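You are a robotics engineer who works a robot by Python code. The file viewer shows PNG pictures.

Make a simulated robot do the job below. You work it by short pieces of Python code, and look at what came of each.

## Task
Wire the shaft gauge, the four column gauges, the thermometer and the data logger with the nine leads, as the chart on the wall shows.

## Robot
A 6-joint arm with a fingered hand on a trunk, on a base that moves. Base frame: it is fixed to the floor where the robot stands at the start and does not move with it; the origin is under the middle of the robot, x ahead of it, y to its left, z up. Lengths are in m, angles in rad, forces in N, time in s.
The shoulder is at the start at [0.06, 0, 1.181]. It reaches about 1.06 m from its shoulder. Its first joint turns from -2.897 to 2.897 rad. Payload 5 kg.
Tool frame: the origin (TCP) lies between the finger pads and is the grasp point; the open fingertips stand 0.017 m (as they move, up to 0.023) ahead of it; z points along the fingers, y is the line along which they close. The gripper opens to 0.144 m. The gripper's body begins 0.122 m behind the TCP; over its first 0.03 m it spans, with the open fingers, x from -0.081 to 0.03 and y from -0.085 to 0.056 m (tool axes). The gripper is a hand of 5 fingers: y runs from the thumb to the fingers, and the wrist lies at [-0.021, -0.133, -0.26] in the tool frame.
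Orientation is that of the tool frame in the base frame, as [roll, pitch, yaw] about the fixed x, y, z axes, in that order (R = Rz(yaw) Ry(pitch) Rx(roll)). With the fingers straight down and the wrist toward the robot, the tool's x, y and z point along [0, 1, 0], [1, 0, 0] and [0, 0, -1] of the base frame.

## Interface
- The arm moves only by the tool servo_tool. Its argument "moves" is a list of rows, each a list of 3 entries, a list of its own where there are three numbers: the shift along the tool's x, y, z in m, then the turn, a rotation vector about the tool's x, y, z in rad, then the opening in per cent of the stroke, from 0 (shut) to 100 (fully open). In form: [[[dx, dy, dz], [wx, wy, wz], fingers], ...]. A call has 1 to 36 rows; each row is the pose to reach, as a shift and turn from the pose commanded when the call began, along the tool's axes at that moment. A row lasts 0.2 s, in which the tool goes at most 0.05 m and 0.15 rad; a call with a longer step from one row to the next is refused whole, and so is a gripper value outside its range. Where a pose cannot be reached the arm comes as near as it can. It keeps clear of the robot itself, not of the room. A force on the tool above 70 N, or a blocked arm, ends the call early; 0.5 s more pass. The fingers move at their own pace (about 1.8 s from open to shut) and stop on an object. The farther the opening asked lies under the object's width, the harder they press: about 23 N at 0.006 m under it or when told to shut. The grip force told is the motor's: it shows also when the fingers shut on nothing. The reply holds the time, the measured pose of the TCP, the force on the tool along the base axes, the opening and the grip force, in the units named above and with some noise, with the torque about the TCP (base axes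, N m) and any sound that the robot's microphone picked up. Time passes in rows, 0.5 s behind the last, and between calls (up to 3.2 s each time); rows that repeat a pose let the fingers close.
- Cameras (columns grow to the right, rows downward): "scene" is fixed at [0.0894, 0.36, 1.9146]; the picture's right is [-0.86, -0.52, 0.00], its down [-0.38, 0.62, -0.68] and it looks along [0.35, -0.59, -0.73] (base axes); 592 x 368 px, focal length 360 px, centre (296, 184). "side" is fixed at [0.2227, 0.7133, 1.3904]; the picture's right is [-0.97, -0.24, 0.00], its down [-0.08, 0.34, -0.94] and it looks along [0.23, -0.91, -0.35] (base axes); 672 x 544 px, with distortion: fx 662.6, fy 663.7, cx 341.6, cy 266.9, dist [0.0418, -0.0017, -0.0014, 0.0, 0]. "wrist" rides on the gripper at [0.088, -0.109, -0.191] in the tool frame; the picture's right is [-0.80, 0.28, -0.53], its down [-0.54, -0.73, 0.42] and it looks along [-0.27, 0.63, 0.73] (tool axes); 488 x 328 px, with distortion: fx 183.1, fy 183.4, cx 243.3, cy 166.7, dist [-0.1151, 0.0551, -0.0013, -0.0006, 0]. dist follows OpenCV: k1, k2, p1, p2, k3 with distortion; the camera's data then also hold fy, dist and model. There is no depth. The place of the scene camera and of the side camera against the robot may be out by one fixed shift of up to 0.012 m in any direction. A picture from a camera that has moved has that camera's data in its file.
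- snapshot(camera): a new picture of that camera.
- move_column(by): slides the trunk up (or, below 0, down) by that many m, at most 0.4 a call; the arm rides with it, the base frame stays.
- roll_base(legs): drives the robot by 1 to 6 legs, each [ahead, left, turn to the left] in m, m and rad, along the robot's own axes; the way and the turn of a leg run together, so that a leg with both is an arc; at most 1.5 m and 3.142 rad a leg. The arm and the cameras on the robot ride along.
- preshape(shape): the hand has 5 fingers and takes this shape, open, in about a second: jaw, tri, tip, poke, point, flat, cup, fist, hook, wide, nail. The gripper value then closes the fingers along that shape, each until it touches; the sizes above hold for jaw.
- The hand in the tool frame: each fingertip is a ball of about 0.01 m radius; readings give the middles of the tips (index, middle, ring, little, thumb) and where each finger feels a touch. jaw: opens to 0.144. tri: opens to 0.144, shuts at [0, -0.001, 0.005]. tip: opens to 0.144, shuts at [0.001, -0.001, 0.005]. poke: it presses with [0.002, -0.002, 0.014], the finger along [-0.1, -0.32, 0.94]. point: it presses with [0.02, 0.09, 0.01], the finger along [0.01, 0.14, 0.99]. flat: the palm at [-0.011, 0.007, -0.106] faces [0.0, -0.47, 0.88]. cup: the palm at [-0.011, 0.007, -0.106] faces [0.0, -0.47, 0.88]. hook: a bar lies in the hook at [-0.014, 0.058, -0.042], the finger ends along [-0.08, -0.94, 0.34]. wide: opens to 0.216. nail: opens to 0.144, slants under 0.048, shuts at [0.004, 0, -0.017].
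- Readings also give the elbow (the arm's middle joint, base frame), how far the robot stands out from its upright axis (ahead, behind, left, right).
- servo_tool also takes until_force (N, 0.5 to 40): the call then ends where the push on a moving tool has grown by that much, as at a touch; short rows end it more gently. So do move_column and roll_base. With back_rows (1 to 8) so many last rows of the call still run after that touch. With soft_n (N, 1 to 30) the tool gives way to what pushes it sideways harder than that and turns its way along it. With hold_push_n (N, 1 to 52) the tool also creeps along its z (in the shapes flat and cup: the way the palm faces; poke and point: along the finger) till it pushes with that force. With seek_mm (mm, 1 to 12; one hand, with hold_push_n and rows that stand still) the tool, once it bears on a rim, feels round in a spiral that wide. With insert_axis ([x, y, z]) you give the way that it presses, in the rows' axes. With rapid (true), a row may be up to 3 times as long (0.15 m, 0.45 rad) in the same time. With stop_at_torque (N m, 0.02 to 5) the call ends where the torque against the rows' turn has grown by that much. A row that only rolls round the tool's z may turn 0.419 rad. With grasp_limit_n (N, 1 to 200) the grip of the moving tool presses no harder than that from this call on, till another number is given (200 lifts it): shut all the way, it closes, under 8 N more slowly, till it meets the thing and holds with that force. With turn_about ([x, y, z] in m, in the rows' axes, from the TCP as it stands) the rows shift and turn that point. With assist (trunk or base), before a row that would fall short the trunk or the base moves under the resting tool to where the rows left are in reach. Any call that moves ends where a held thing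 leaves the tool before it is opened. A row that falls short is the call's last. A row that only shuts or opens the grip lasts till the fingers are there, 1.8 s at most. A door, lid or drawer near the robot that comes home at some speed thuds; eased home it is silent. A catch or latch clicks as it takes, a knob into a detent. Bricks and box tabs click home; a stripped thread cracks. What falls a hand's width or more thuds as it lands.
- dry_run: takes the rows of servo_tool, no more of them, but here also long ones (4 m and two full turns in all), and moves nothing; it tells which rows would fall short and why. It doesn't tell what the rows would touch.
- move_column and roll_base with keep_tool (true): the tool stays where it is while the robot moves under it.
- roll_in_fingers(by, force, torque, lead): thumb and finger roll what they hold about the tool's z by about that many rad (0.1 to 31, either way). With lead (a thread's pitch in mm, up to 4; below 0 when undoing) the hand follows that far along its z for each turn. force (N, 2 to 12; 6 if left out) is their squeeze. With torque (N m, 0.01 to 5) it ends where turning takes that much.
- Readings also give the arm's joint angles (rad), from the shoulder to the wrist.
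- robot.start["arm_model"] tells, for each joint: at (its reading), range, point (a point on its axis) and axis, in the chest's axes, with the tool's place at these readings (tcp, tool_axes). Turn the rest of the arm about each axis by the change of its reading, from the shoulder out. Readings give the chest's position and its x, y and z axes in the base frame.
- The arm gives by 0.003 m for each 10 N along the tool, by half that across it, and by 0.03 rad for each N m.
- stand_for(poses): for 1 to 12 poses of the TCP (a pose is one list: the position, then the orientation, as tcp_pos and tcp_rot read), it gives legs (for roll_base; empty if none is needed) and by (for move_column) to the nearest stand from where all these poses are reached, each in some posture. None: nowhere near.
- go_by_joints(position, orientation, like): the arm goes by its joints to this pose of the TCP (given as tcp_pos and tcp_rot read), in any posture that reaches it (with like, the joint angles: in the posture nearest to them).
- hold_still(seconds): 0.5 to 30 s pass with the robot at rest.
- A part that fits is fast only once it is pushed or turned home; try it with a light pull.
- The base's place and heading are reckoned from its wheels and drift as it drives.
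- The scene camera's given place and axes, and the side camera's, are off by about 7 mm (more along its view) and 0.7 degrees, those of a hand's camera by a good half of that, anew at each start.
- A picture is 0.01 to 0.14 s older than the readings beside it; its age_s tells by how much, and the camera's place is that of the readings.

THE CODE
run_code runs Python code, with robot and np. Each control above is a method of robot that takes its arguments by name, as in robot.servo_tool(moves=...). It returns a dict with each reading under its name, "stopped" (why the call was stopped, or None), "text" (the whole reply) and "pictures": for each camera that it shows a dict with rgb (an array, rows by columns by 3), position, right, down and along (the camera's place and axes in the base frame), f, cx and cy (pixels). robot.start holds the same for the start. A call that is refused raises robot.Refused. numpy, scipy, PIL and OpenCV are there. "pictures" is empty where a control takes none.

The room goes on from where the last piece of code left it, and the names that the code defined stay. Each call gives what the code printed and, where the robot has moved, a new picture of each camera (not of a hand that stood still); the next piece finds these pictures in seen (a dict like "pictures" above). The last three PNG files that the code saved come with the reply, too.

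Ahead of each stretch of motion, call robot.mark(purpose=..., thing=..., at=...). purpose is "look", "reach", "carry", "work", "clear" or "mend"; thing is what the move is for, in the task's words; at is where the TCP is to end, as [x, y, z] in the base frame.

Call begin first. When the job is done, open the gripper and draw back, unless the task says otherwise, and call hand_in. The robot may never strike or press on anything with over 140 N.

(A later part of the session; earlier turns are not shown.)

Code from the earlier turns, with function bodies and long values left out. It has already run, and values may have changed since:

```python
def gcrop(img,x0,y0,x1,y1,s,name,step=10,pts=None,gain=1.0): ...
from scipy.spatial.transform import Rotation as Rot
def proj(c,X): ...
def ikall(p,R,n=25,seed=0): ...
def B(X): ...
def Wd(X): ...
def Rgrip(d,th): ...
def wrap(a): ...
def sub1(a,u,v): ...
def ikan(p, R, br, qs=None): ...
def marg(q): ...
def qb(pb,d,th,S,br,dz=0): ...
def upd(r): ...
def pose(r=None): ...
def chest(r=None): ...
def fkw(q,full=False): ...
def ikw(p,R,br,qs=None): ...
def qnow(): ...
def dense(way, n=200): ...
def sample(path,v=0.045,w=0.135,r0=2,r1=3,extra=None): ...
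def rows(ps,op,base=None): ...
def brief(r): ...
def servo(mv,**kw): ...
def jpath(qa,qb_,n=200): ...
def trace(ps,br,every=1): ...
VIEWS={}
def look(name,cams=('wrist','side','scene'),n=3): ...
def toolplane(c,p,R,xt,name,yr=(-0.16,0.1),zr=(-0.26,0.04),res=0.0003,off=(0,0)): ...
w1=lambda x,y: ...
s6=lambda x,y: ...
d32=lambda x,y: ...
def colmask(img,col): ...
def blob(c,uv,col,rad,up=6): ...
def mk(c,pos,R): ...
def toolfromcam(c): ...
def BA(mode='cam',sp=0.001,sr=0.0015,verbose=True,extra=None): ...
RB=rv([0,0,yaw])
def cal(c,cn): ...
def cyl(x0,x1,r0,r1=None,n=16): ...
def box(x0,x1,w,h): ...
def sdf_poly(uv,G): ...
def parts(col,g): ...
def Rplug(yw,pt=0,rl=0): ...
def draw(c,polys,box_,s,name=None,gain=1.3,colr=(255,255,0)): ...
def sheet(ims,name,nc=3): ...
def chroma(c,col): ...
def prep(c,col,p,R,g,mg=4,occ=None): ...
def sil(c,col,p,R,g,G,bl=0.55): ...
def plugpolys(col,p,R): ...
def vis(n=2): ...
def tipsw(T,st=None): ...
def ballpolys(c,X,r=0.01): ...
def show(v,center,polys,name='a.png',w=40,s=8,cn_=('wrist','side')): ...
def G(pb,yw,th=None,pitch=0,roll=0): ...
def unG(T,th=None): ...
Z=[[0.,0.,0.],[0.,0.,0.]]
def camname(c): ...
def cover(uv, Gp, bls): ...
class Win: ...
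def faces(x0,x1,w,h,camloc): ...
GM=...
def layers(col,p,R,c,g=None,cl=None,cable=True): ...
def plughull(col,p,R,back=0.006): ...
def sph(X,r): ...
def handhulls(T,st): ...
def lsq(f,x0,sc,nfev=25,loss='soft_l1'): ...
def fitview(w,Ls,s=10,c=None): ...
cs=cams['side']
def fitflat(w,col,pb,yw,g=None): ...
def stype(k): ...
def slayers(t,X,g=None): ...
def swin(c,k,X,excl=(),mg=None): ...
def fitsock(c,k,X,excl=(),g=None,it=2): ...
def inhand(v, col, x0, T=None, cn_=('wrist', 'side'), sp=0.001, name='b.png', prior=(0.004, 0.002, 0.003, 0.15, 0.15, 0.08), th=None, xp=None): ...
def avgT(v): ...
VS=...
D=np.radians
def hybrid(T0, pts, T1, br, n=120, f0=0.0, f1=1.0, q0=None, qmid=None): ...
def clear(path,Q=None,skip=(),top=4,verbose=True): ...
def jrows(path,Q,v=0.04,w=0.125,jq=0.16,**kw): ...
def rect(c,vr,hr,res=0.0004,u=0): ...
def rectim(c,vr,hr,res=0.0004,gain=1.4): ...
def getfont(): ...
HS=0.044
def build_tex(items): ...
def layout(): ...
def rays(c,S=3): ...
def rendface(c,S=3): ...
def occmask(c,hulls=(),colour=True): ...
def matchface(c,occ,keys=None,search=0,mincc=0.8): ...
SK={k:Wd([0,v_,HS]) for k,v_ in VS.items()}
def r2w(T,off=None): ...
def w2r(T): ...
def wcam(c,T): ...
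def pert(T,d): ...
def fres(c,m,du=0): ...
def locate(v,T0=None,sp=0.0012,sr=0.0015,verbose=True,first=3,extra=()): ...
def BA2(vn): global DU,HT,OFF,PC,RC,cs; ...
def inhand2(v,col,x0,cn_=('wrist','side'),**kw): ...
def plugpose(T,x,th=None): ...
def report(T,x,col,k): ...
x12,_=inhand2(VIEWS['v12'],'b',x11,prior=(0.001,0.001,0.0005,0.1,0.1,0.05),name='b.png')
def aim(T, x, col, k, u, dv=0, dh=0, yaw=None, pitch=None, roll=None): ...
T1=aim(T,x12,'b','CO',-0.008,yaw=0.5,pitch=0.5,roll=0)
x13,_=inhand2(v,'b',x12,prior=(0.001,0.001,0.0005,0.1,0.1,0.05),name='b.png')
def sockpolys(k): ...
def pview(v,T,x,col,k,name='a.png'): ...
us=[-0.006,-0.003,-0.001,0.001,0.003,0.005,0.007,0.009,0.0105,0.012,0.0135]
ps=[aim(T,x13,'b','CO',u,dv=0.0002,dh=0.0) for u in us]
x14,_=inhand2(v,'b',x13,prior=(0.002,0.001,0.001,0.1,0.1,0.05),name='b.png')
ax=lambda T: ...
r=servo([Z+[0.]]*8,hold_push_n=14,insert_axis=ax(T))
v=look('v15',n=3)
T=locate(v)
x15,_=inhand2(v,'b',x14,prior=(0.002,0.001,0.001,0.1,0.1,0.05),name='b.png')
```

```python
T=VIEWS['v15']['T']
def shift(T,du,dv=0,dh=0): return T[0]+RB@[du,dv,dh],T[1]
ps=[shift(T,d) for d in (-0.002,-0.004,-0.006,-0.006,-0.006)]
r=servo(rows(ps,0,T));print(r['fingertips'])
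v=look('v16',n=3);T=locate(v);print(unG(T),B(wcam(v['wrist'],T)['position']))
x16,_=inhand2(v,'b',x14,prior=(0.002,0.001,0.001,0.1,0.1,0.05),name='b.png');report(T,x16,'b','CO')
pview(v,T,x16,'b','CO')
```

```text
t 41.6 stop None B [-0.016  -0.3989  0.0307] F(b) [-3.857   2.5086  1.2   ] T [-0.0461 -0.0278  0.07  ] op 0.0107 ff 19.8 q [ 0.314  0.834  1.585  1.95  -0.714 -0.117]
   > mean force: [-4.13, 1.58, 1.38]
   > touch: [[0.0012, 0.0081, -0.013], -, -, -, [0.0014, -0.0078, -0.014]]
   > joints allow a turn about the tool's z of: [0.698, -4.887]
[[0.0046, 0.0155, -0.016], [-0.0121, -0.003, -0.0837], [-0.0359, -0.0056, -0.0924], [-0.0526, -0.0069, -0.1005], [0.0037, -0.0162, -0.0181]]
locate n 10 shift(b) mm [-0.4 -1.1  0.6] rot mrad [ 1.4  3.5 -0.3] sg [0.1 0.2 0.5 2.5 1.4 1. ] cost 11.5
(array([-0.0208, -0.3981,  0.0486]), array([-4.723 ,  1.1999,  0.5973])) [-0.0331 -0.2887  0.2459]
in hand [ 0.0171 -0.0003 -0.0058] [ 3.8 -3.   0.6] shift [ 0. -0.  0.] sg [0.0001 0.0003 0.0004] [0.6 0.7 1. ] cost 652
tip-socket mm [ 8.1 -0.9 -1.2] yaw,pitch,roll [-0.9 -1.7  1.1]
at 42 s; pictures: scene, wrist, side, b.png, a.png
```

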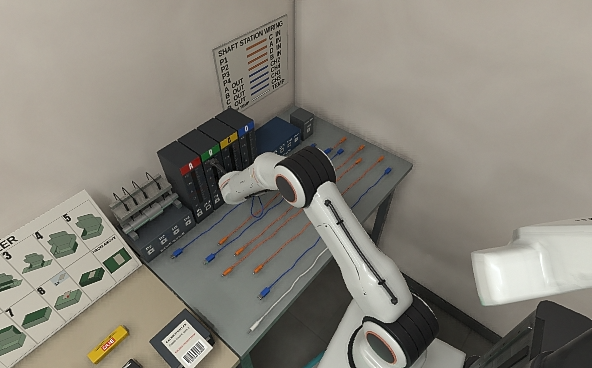

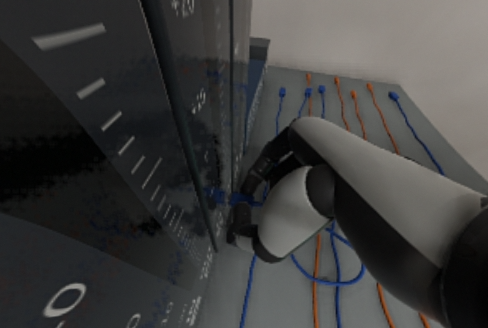

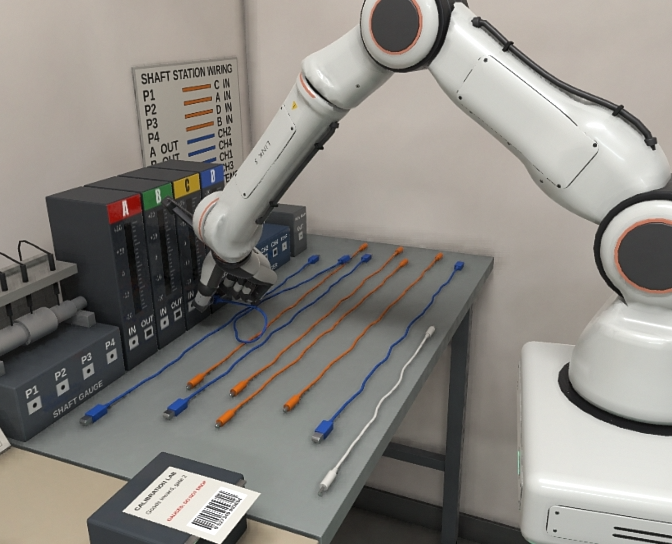

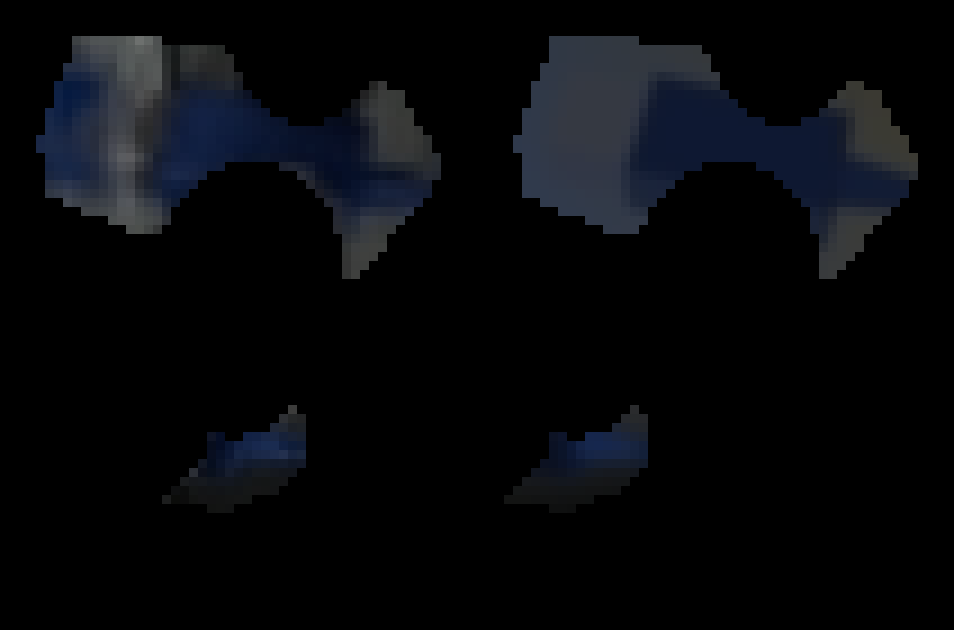

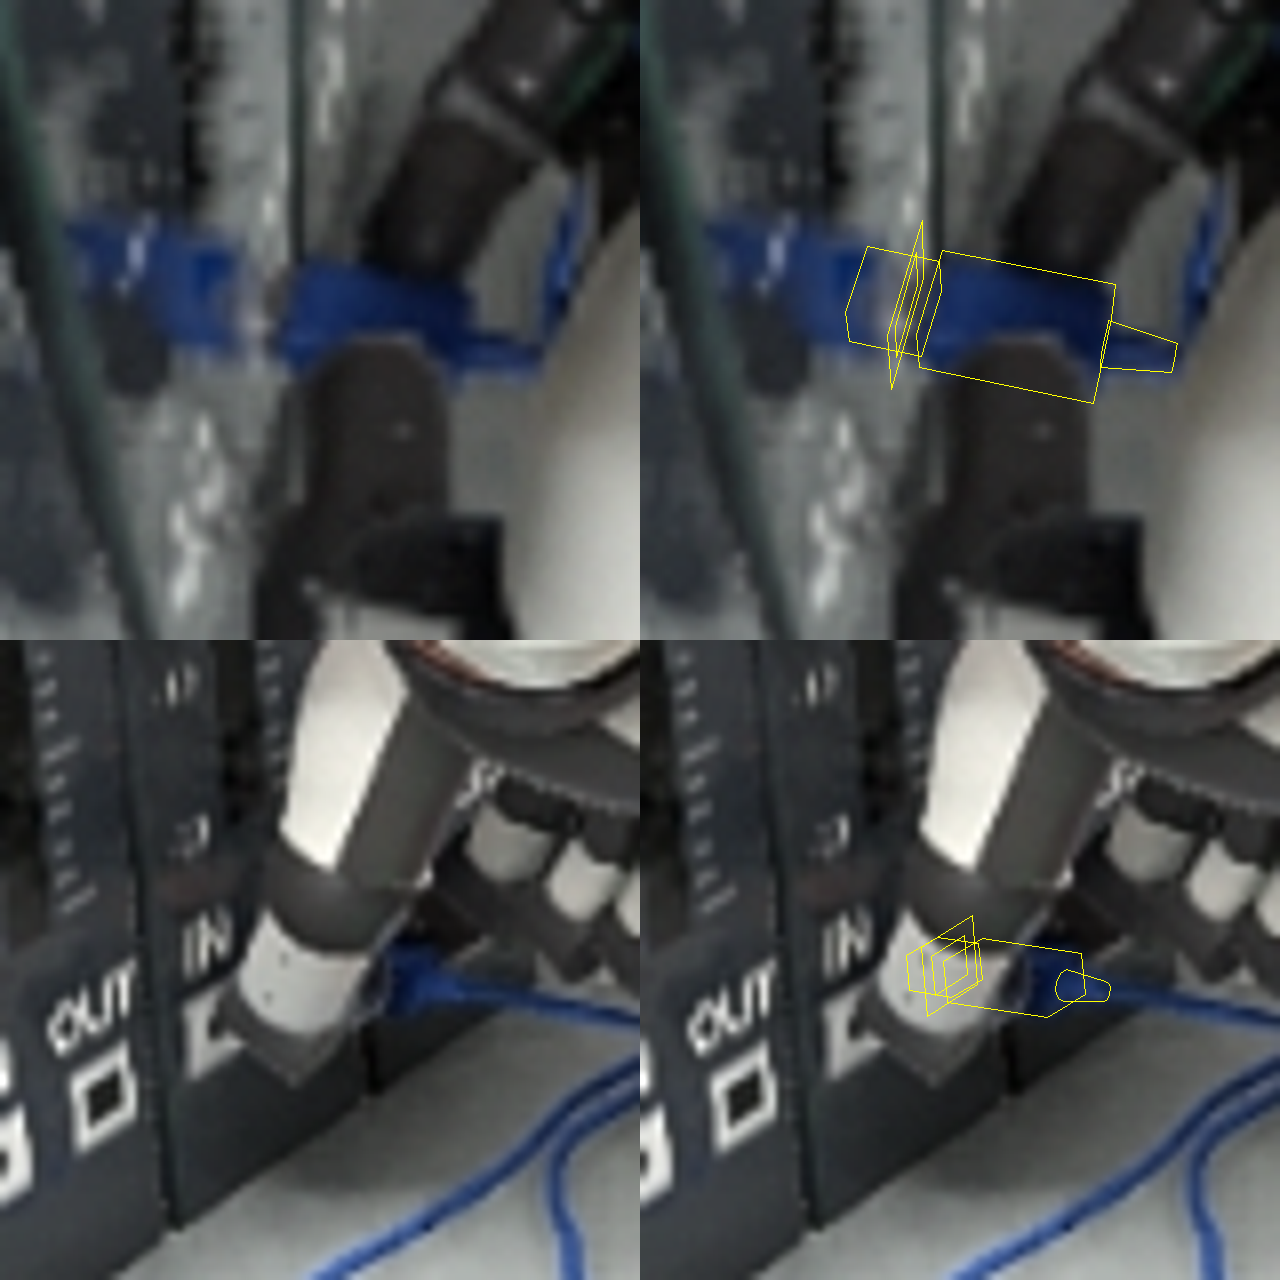

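```python
T=VIEWS['v16']['T']
ps=[shift(T,*d) for d in ((0.001,0.001,0.0005),(0.003,0.0018,0.0008),(0.005,0.0022,0.001),(0.006,0.0024,0.001),(0.006,0.0024,0.001),(0.006,0.0024,0.001))]
r=servo(rows(ps,0,T));print(r['fingertips'])
v=look('v17',n=3);T=locate(v);print(unG(T),B(wcam(v['wrist'],T)['position']))
x17,_=inhand2(v,'b',x16,prior=(0.002,0.001,0.001,0.1,0.1,0.05),name='b.png');report(T,x17,'b','CO')
pview(v,T,x17,'b','CO')
```

```text
t 43.2 stop None B [-0.015  -0.3987  0.033 ] F(b) [-11.1787   0.1927   0.4   ] T [-0.0217 -0.115   0.    ] op 0.0112 ff 19.4 q [ 0.311  0.843  1.569  1.969 -0.721 -0.131]
   > mean force: [-11.63, 2.57, -0.2]
   > touch: [[0.0024, 0.0075, -0.0123], -, -, -, [0.002, -0.008, -0.0139]]
   > joints allow a turn about the tool's z of: [0.698, -4.887]
[[0.0042, 0.0153, -0.0157], [-0.0121, -0.003, -0.0837], [-0.0359, -0.0056, -0.0924], [-0.0526, -0.0069, -0.1005], [0.0037, -0.0162, -0.0181]]
locate n 8 shift(b) mm [ 0.6 -1.4 -0.3] rot mrad [ 1.8  0.9 -1.6] sg [0.2 0.2 0.6 2.4 1.5 1.5] cost 14.0
(array([-0.0181, -0.3975,  0.049 ]), array([-4.8486,  1.1527,  0.6321])) [-0.0299 -0.2882  0.2465]
in hand [ 0.0166  0.0002 -0.0059] [ 4.1 -2.5  0.7] shift [0. 0. 0.] sg [0.0001 0.0002 0.0003] [0.5 0.6 0.9] cost 596
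tip-socket mm [10.4  0.2 -0.8] yaw,pitch,roll [-0.7 -1.3  1.3]
at 43 s; pictures: scene, wrist, side, b.png, a.png
```

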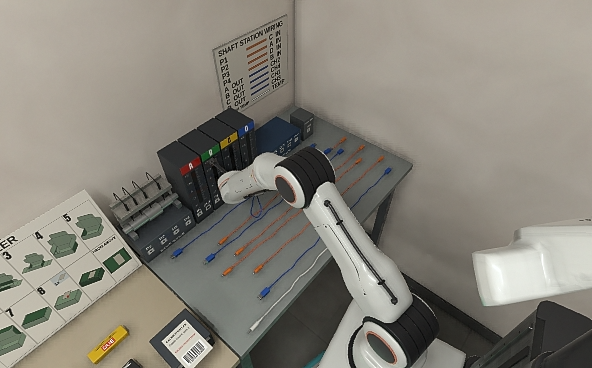

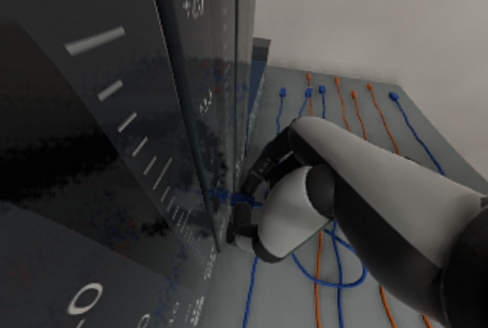

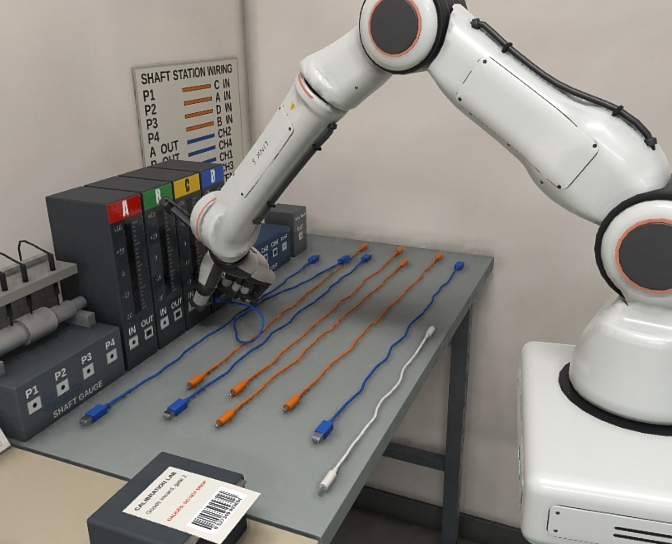

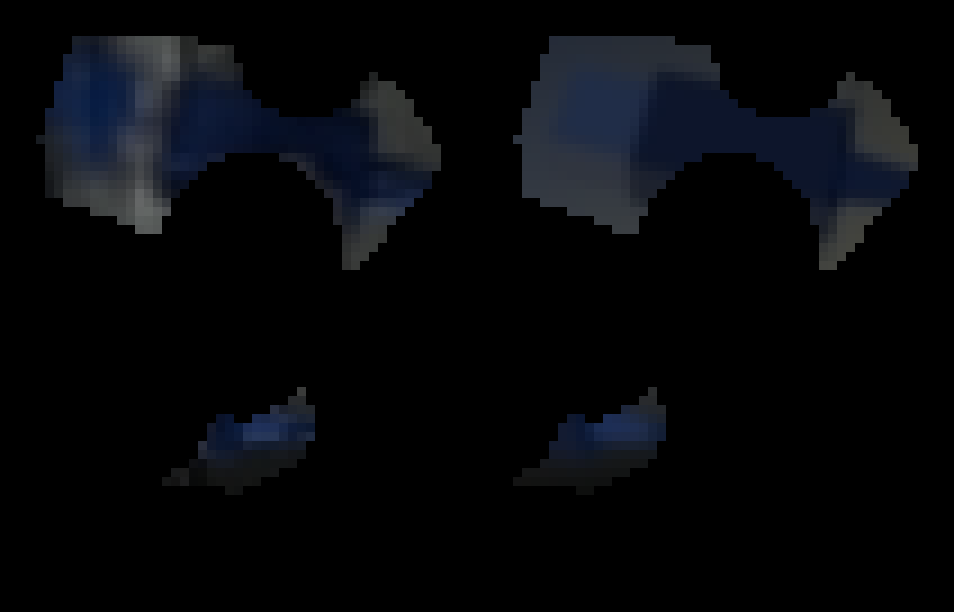

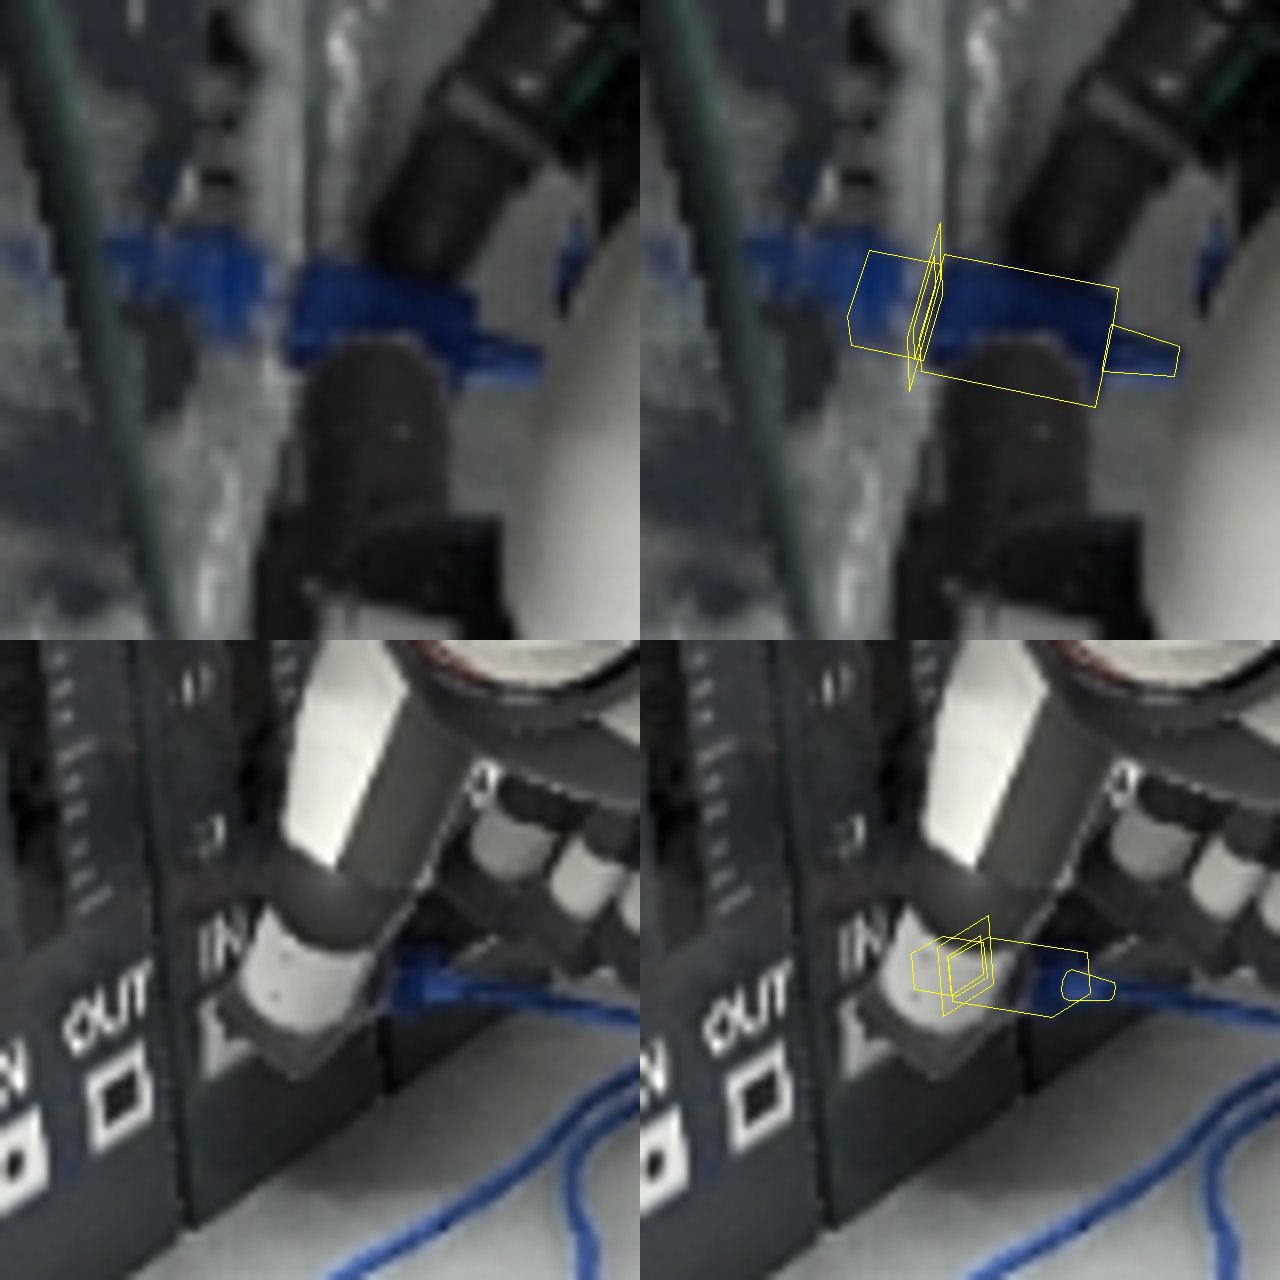

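```python
T=VIEWS['v17']['T']
ps=[shift(T,*d) for d in ((0.0015,0.0005,0),(0.003,0.001,0),(0.004,0.0013,0),(0.004,0.0013,0),(0.004,0.0013,0))]
r=servo(rows(ps,0,T));print(r['fingertips'])
v=look('v18',n=3);T=locate(v);print(unG(T),B(wcam(v['wrist'],T)['position']))
x18,_=inhand2(v,'b',x17,prior=(0.002,0.001,0.001,0.1,0.1,0.05),name='b.png');report(T,x18,'b','CO')
pview(v,T,x18,'b','CO')
```

```text
t 44.3 stop None B [-0.0119 -0.3994  0.0324] F(b) [-13.8754  -0.0471  -1.5   ] T [-0.0317 -0.1775  0.    ] op 0.0115 ff 20.3 q [ 0.309  0.848  1.559  1.979 -0.726 -0.14 ]
   > mean force: [-15.31, 2.12, -0.91]
   > touch: [[0.0008, 0.0083, -0.0135], -, -, -, [0.0029, -0.0076, -0.0137]]
   > joints allow a turn about the tool's z of: [0.698, -4.887]
   > heard: snap
[[0.0042, 0.0153, -0.0157], [-0.0121, -0.003, -0.0837], [-0.0359, -0.0056, -0.0924], [-0.0526, -0.0069, -0.1005], [0.0037, -0.0162, -0.0181]]
locate n 9 shift(b) mm [-0.7 -0.3  0.5] rot mrad [ 1.   2.8 -2. ] sg [0.1 0.2 0.5 1.8 1.5 1.2] cost 9.4
(array([-0.016 , -0.3973,  0.0491]), array([-4.9213,  0.9867,  0.4959])) [-0.0271 -0.2876  0.2463]
in hand [ 0.0152  0.0013 -0.0058] [ 5.7 -2.8  0.9] shift [ 0. -0.  0.] sg [0.0001 0.0002 0.0003] [0.5 0.6 0.9] cost 476
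tip-socket mm [11.1  1.9 -0.8] yaw,pitch,roll [ 0.8 -1.7  1.3]
at 44 s; pictures: scene, wrist, side, b.png, a.png
```

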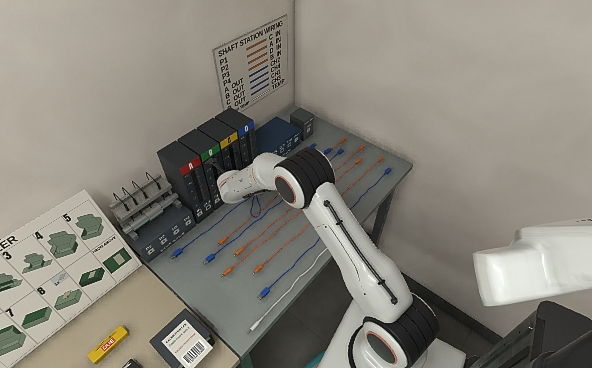

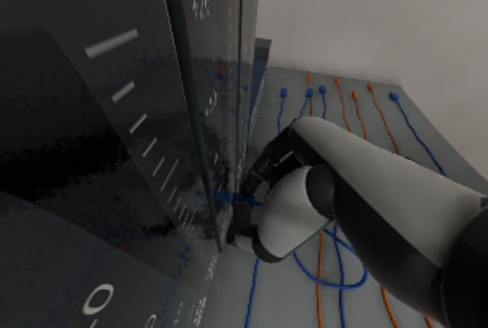

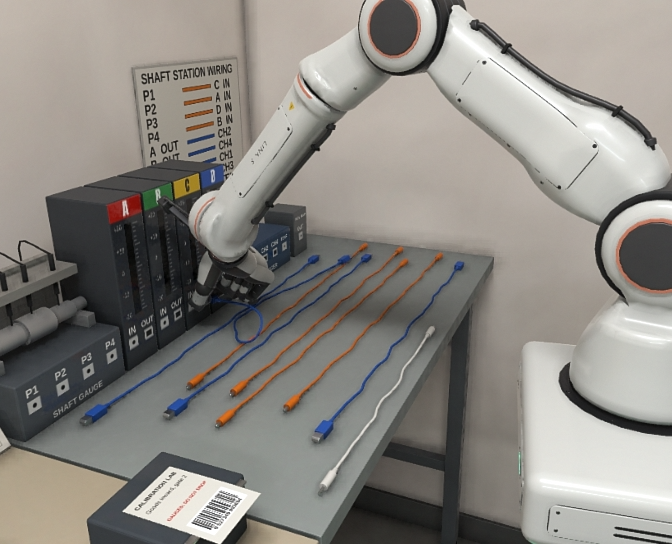

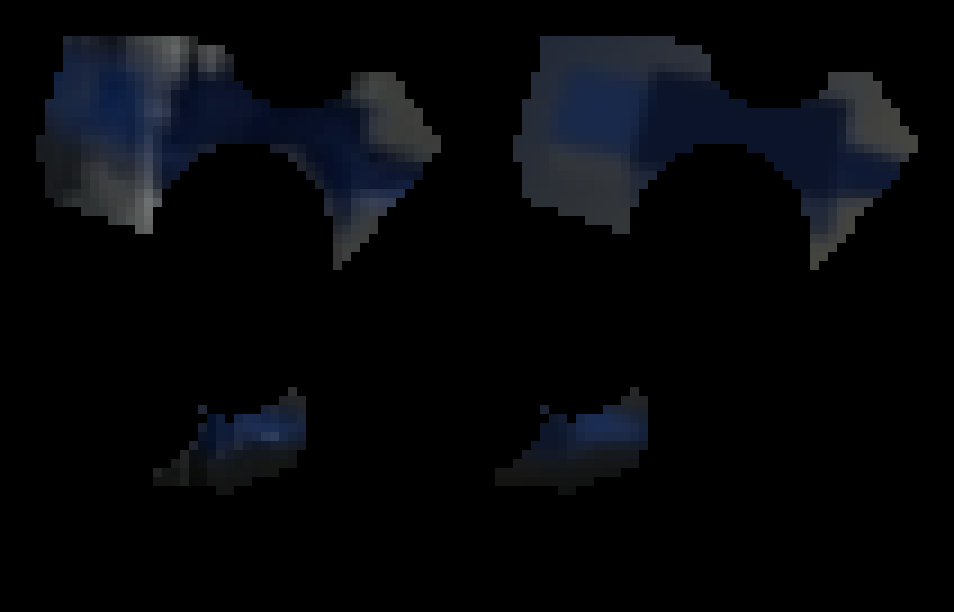

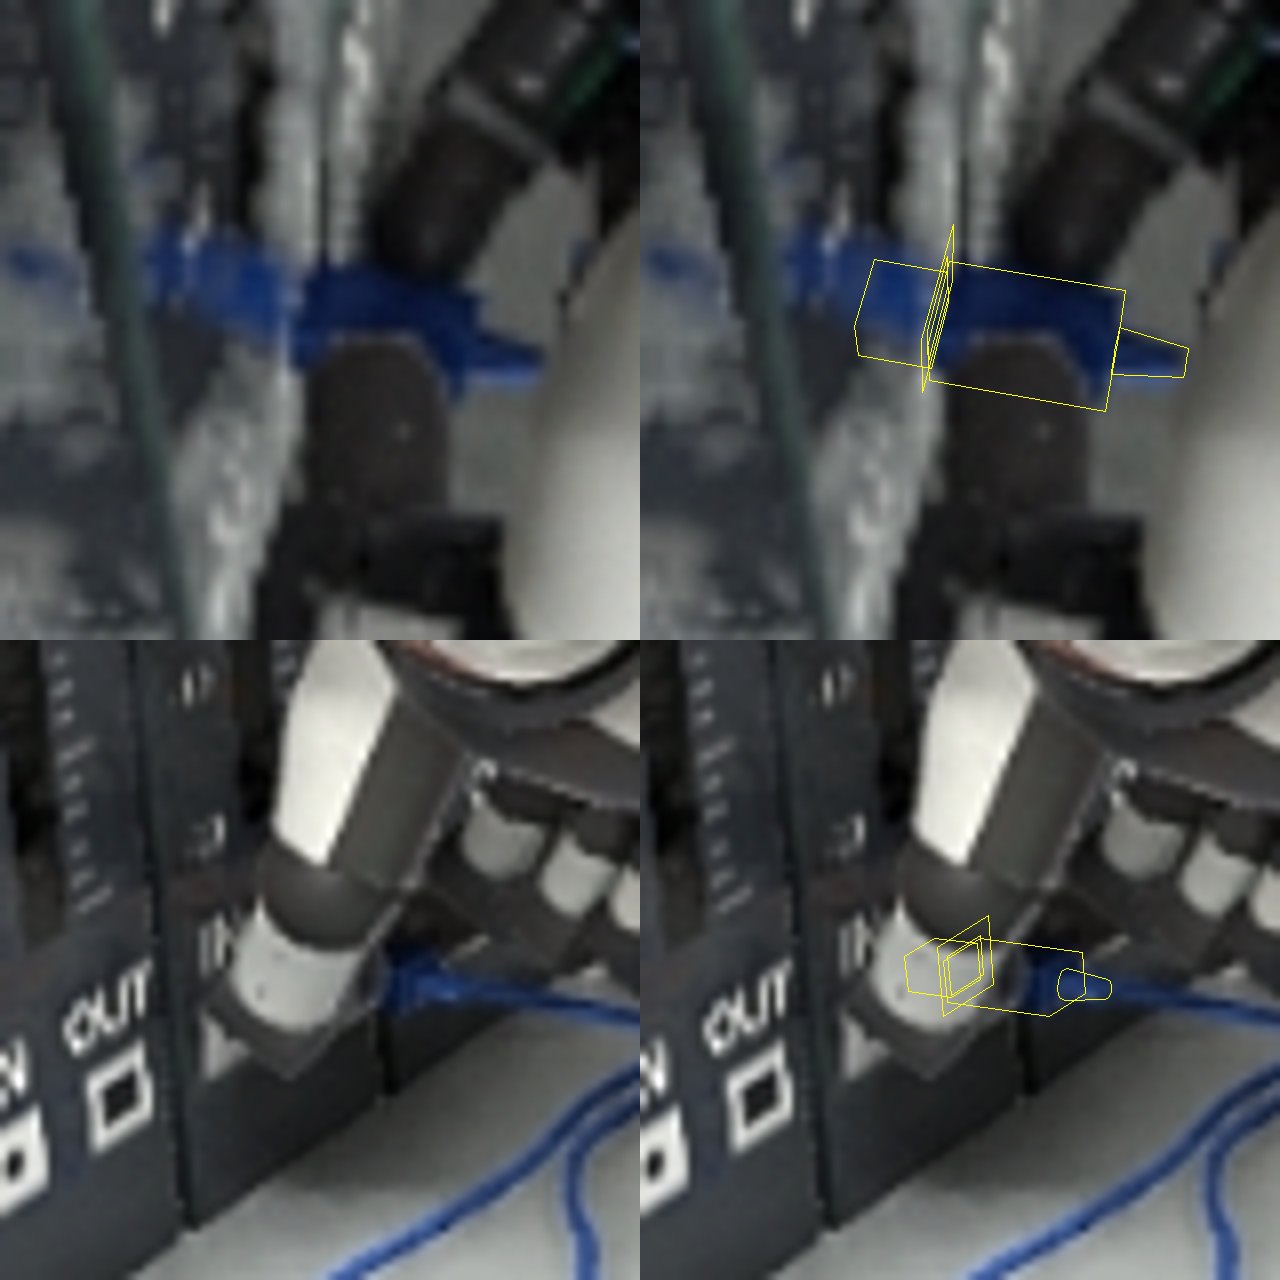

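```python
T=VIEWS['v18']['T']
ps=[shift(T,*d) for d in ((-0.004,-0.001,0),(-0.008,-0.002,0),(-0.0115,-0.003,0),(-0.0115,-0.003,0),(-0.0115,-0.003,0))]
r=servo(rows(ps,0,T));print(r['fingertips'])
v=look('v19',n=3);T=locate(v);print(unG(T),B(wcam(v['wrist'],T)['position']))
x19,_=inhand2(v,'b',x18,prior=(0.002,0.001,0.001,0.1,0.1,0.05),name=None);report(T,x19,'b','CO')
```

```text
t 45.4 stop None B [-0.015  -0.3988  0.0338] F(b) [ 5.7736  1.2513 -2.7   ] T [-0.0557  0.0922  0.06  ] op 0.0101 ff 20.2 q [ 0.312  0.833  1.585  1.953 -0.712 -0.122]
   > mean force: [6.93, -0.16, -3.7]
   > touch: [[0.0037, 0.0072, -0.0143], -, -, -, [0.0042, -0.0091, -0.0154]]
   > joints allow a turn about the tool's z of: [0.698, -4.887]
[[0.0042, 0.0153, -0.0157], [-0.0121, -0.003, -0.0837], [-0.0359, -0.0056, -0.0924], [-0.0526, -0.0069, -0.1005], [0.0056, -0.0174, -0.0178]]
locate n 13 shift(b) mm [-0.1 -1.1  0.7] rot mrad [-2.2  0.2 -1.9] sg [0.1 0.2 0.4 2.2 1.1 1. ] cost 17.9
(array([-0.019 , -0.3972,  0.0503]), array([-4.6127,  1.2418,  0.4439])) [-0.0315 -0.2873  0.2473]
in hand [ 0.0188  0.0009 -0.0039] [3.5 2.  2.4] shift [-0. -0.  0.] sg [0.0002 0.0003 0.0006] [0.6 1.  1.7] cost 518
tip-socket mm [11.7  0.9  3.5] yaw,pitch,roll [-1.1  3.2  2.8]
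at 45 s; pictures: scene, wrist, side
```

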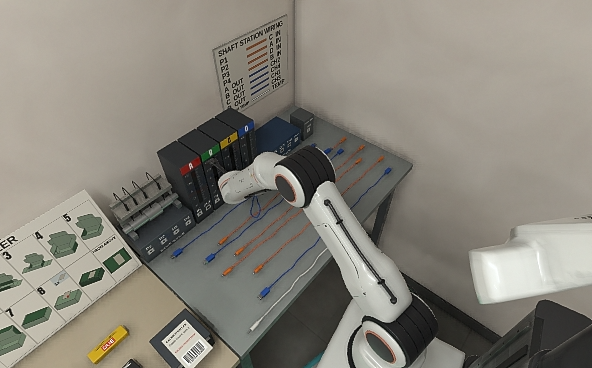

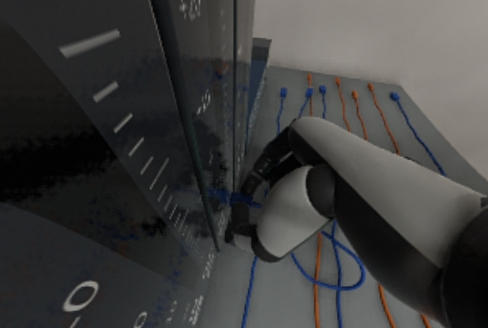

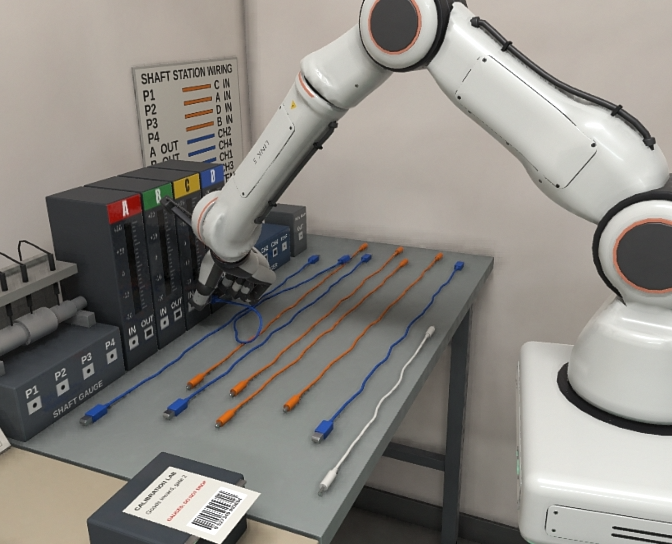

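```python
def hyb(T0,pts,T1,br,**kw):
    # world poses in, world poses out; joints from the robot's own frame
    path,Q=hybrid(w2r(T0),pts,w2r(T1),br,**kw);return [r2w(T) for T in path],Q
def Tidx(pb,yw,th,tipt,roll=0):
    R=Rplug(yw,0,roll)@Rgrip((1,0),th);return Wd(pb)-R@np.array(tipt),R
T=VIEWS['v19']['T'];ub,ang=unG(T)
Tc=shift(T,-0.003,0,0.0015)   # where the arm is aimed, under the pull
IDXW=[0.001,0.069,0.005]
T1=Tidx([-0.032,-0.07,0.038],D(90),D(30),IDXW);print(unG(T1))
Ta=shift(T,0.0,0,0);Tb=shift(T,-0.003,0,0.012)
path,Q=hyb(Tb,[[-0.045,-0.393,0.095],[-0.105,-0.29,0.13],[-0.125,-0.15,0.11]],T1,1,f0=0.06,f1=0.95)
clear(path,Q);ps=[Ta,Ta,shift(T,-0.001,0,0.005),Tb]+jrows(path,Q,r0=1)
ops=[18]*len(ps)
for i,Tq in enumerate(ps):
    if unG(Tq)[0][1]>-0.33: ops[i]=83
robot.mark(purpose='clear',thing='second blue lead, left plug in C OUT',at=[float(x) for x in Tb[0]])
mv=rows(ps,ops,Tc);print(len(mv),robot.dry_run(moves=mv)['text'][:150]);print([(unG(Tq)[0].round(2).tolist(),o) for Tq,o in zip(ps,ops)])
```

```text
(array([-0.102 , -0.0793,  0.0581]), array([90., -0.,  0.]))
clear [(('cam', 'cols'), 0.005, 0), (('ip', 'cols'), 0.009, 0), (('thumb', 'cols'), 0.01, 0), (('idx', 'cols'), 0.013, 0)]
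21 every row is in reach
fingertips at the last pose, as now bent (base frame): [[0.721, -0.019, 0.919], [0.695, -0.064, 0.97], [0.688, -0.088, 0.965], [
[([-0.02, -0.4, 0.05], 18), ([-0.02, -0.4, 0.05], 18), ([-0.02, -0.4, 0.06], 18), ([-0.02, -0.4, 0.06], 18), ([-0.03, -0.4, 0.08], 18), ([-0.05, -0.39, 0.1], 18), ([-0.07, -0.36, 0.12], 18), ([-0.09, -0.34, 0.12], 18), ([-0.1, -0.32, 0.13], 83), ([-0.1, -0.29, 0.13], 83), ([-0.11, -0.27, 0.13], 83), ([-0.11, -0.25, 0.13], 83), ([-0.12, -0.23, 0.13], 83), ([-0.12, -0.21, 0.12], 83), ([-0.12, -0.18, 0.12], 83), ([-0.12, -0.16, 0.11], 83), ([-0.12, -0.14, 0.11], 83), ([-0.12, -0.12, 0.09], 83), ([-0.11, -0.1, 0.08], 83), ([-0.11, -0.09, 0.06], 83), ([-0.1, -0.08, 0.06], 83)]
at 45 s; pictures: scene, wrist, side
```

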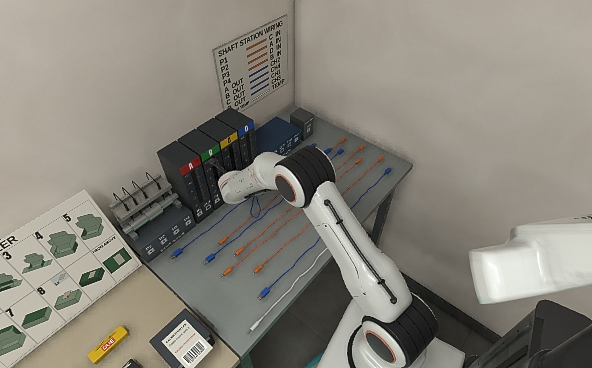

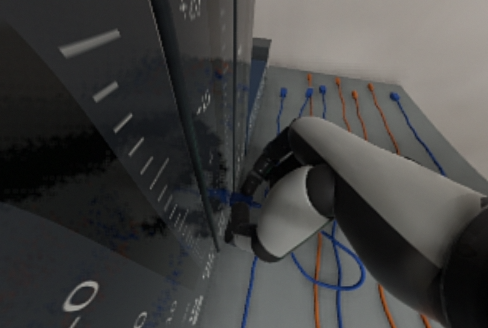

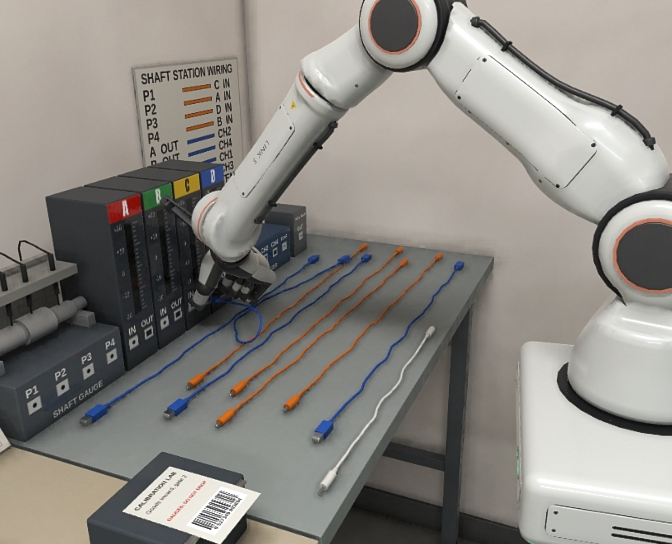

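```python
Tb=shift(T,-0.012,0.001,0.035)
ps=[Ta,Ta,shift(T,-0.001,0,0.005),shift(T,-0.004,0,0.015),shift(T,-0.009,0.001,0.028),Tb]
r=servo(rows(ps,18,Tc))
robot.mark(purpose='reach',thing='left plug of the first blue lead',at=[float(x) for x in T1[0]])
path,Q=hyb(Tb,[[-0.075,-0.355,0.118],[-0.11,-0.27,0.128],[-0.125,-0.15,0.11]],T1,1,f0=0.0,f1=0.95)
clear(path,Q);ps=jrows(path,Q,r0=1)
ops=[83 if unG(Tq)[0][1]>-0.33 else 18 for Tq in ps]
mv=rows(ps,ops,Tb);tx=robot.dry_run(moves=mv)['text'];assert tx.startswith('every'),tx
r=servo(mv);print(r['fingertips'])
v=look('v20',n=3);T=locate(v);print(unG(T),unG(T1),B(tipsw(T)[[0,4]]))
gcrop(v['side']['rgb'],40,260,300,470,5,'a.png',gain=1.5)
gcrop(v['wrist']['rgb'],160,100,340,300,5,'b.png',gain=1.5)
```

```text
t 47.1 stop None B [-0.0258 -0.3986  0.0675] F(b) [0.4934 0.081  0.9   ] T [0.0099 0.0016 0.04  ] op 0.0263 ff 0.1 q [ 0.314  0.745  1.641  2.002 -0.724 -0.175]
   > joints allow a turn about the tool's z of: [0.698, -4.887]
clear [(('cam', 'cols'), 0.016, 0), (('ip', 'cols'), 0.018, 0), (('thumb', 'cols'), 0.019, 0), (('idx', 'cols'), 0.022, 0)]
t 51.3 stop None B [-0.1022 -0.075   0.0403] F(b) [-0.3107  0.6584 -0.4   ] T [ 0.0016 -0.0099  0.03  ] op 0.1198 ff 0.0 q [ 0.276  0.656  1.899  1.602  0.571 -1.672]
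   > joints allow a turn about the tool's z of: [0.349, -1.745]
[[0.0, 0.069, 0.0056], [-0.0122, -0.0054, -0.0671], [-0.0361, -0.0093, -0.0794], [-0.0507, -0.0116, -0.0876], [0.0009, -0.0711, 0.0047]]
locate n 10 shift(b) mm [-0.5  0.4 -0.3] rot mrad [ 0.   0.1 -0. ] sg [0.2 0.2 0.3 1.1 1.4 1.3] cost 1.0
(array([-0.1038, -0.0798,  0.0573]), array([89.9573,  0.2165, -0.1417])) (array([-0.102 , -0.0793,  0.0581]), array([90., -0.,  0.])) [[-0.0337 -0.0711  0.0364]
 [-0.1738 -0.0707  0.0373]]
at 51 s; pictures: scene, wrist, side, a.png, b.png
```

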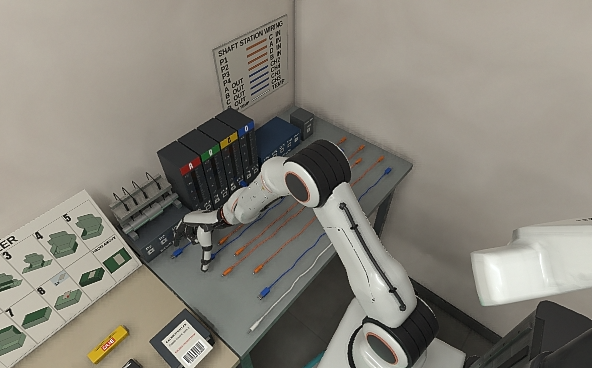

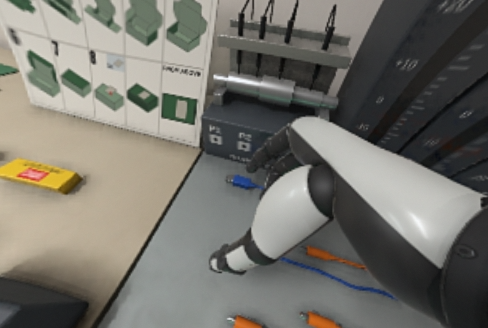

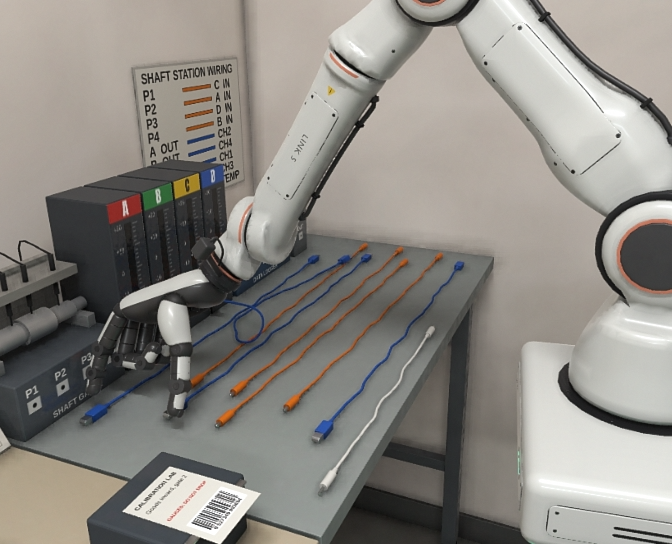

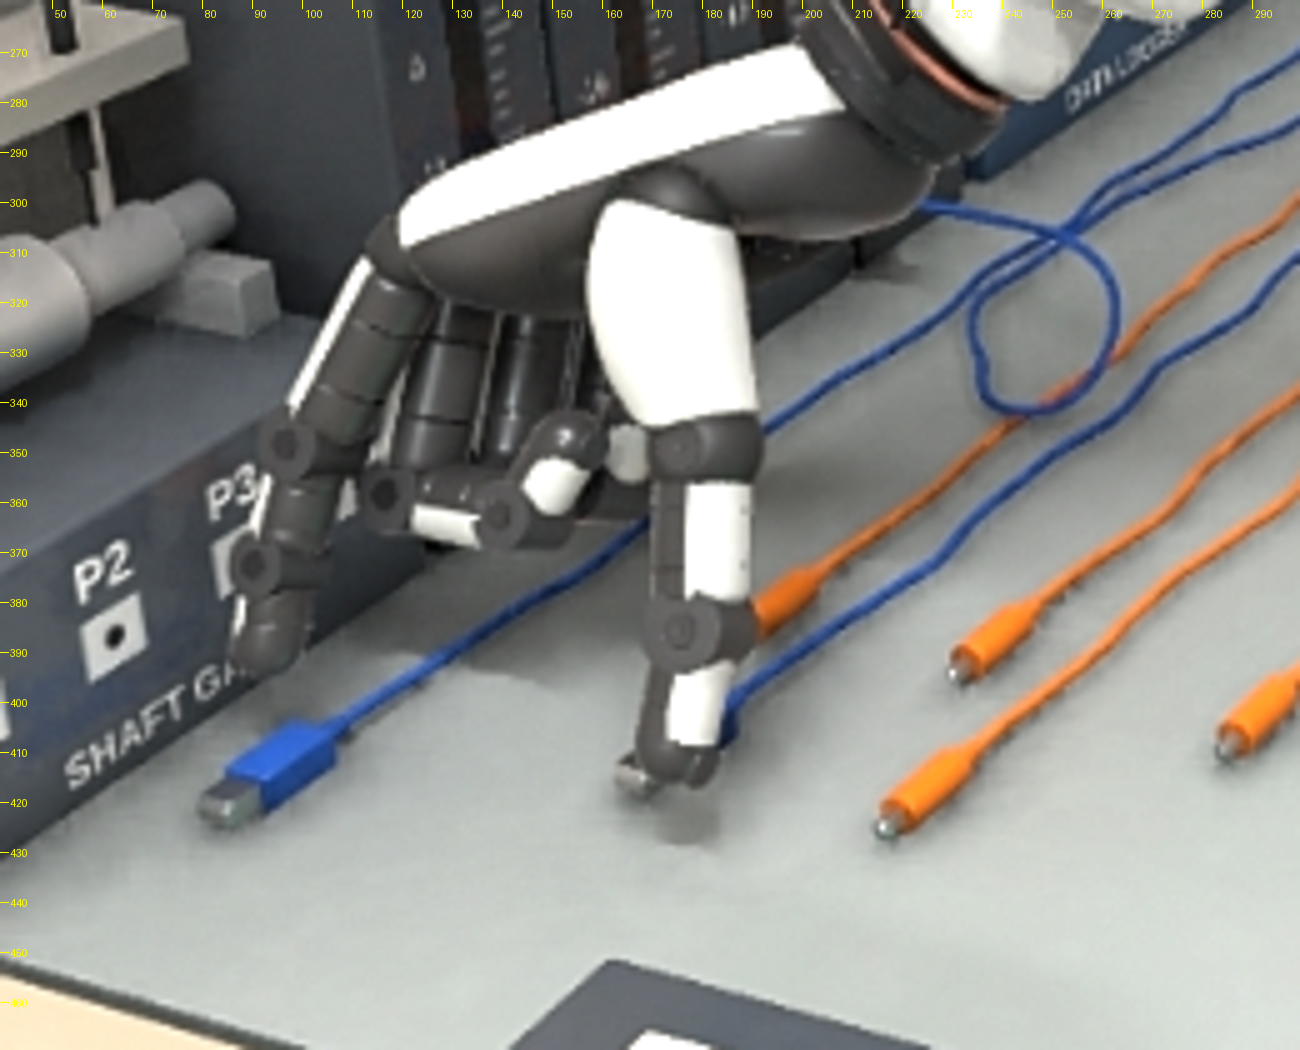

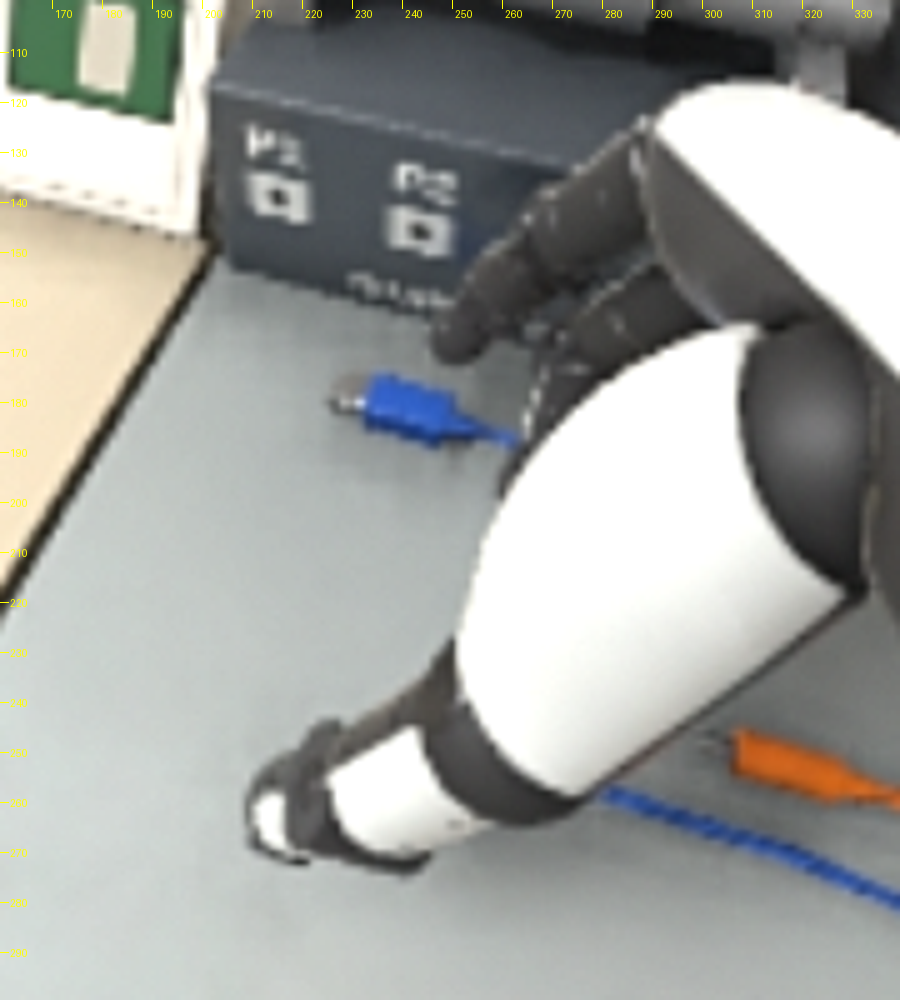

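```python
T=VIEWS['v20']['T'];IDXW=[0.0,0.069,0.0056]
W_=lambda u,h,v_=-0.070:Tidx([u,v_,h],D(90),D(30),IDXW)
seq=[(W_(-0.029,0.033),83),(W_(-0.0255,0.026),83),(W_(-0.025,0.018),83),(W_(-0.025,0.0138),83),(W_(-0.026,0.0135),73),(W_(-0.028,0.0135),62),(W_(-0.031,0.0135),52),(W_(-0.034,0.0135),43),(W_(-0.036,0.0135),36),(W_(-0.036,0.0135),36),
     (W_(-0.031,0.015),27),(W_(-0.024,0.015,-0.067),17),(W_(-0.02,0.013,-0.065),17)]
robot.mark(purpose='work',thing='rake the first blue lead\'s left plug off the shaft gauge',at=[float(x) for x in seq[-1][0][0]])
r=servo(rows([s[0] for s in seq],[s[1] for s in seq],T));print(r['fingertips'])
v=look('v21',n=3);T=locate(v);print(unG(T),B(tipsw(T)[[0,4]]))
gcrop(v['side']['rgb'],60,330,260,470,6,'a.png',gain=1.5)
gcrop(v['wrist']['rgb'],180,140,340,290,7,'b.png',gain=1.5)
```

```text
t 54.5 stop None B [-0.0884 -0.0688  0.0185] F(b) [ 0.3284 -0.1488  0.    ] T [0.0165 0.023  0.03  ] op 0.0254 ff 0.1 q [ 0.258  0.73   1.834  1.627  0.555 -1.677]
   > joints allow a turn about the tool's z of: [0.349, -1.745]
[[0.0038, 0.0204, -0.0158], [-0.0123, -0.0053, -0.068], [-0.0363, -0.0098, -0.0802], [-0.0508, -0.0115, -0.0887], [0.0033, -0.0237, -0.0181]]
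locate n 9 shift(b) mm [-0.4  0.1 -0.8] rot mrad [ 0.2  0.  -0.5] sg [0.3 0.2 0.3 1.1 1.4 1.3] cost 1.3
(array([-0.0892, -0.0735,  0.0351]), array([89.9183, -0.116 ,  0.2808])) [[-0.0678 -0.0722  0.0343]
 [-0.1119 -0.0738  0.0363]]
at 55 s; pictures: scene, wrist, side, a.png, b.png
```

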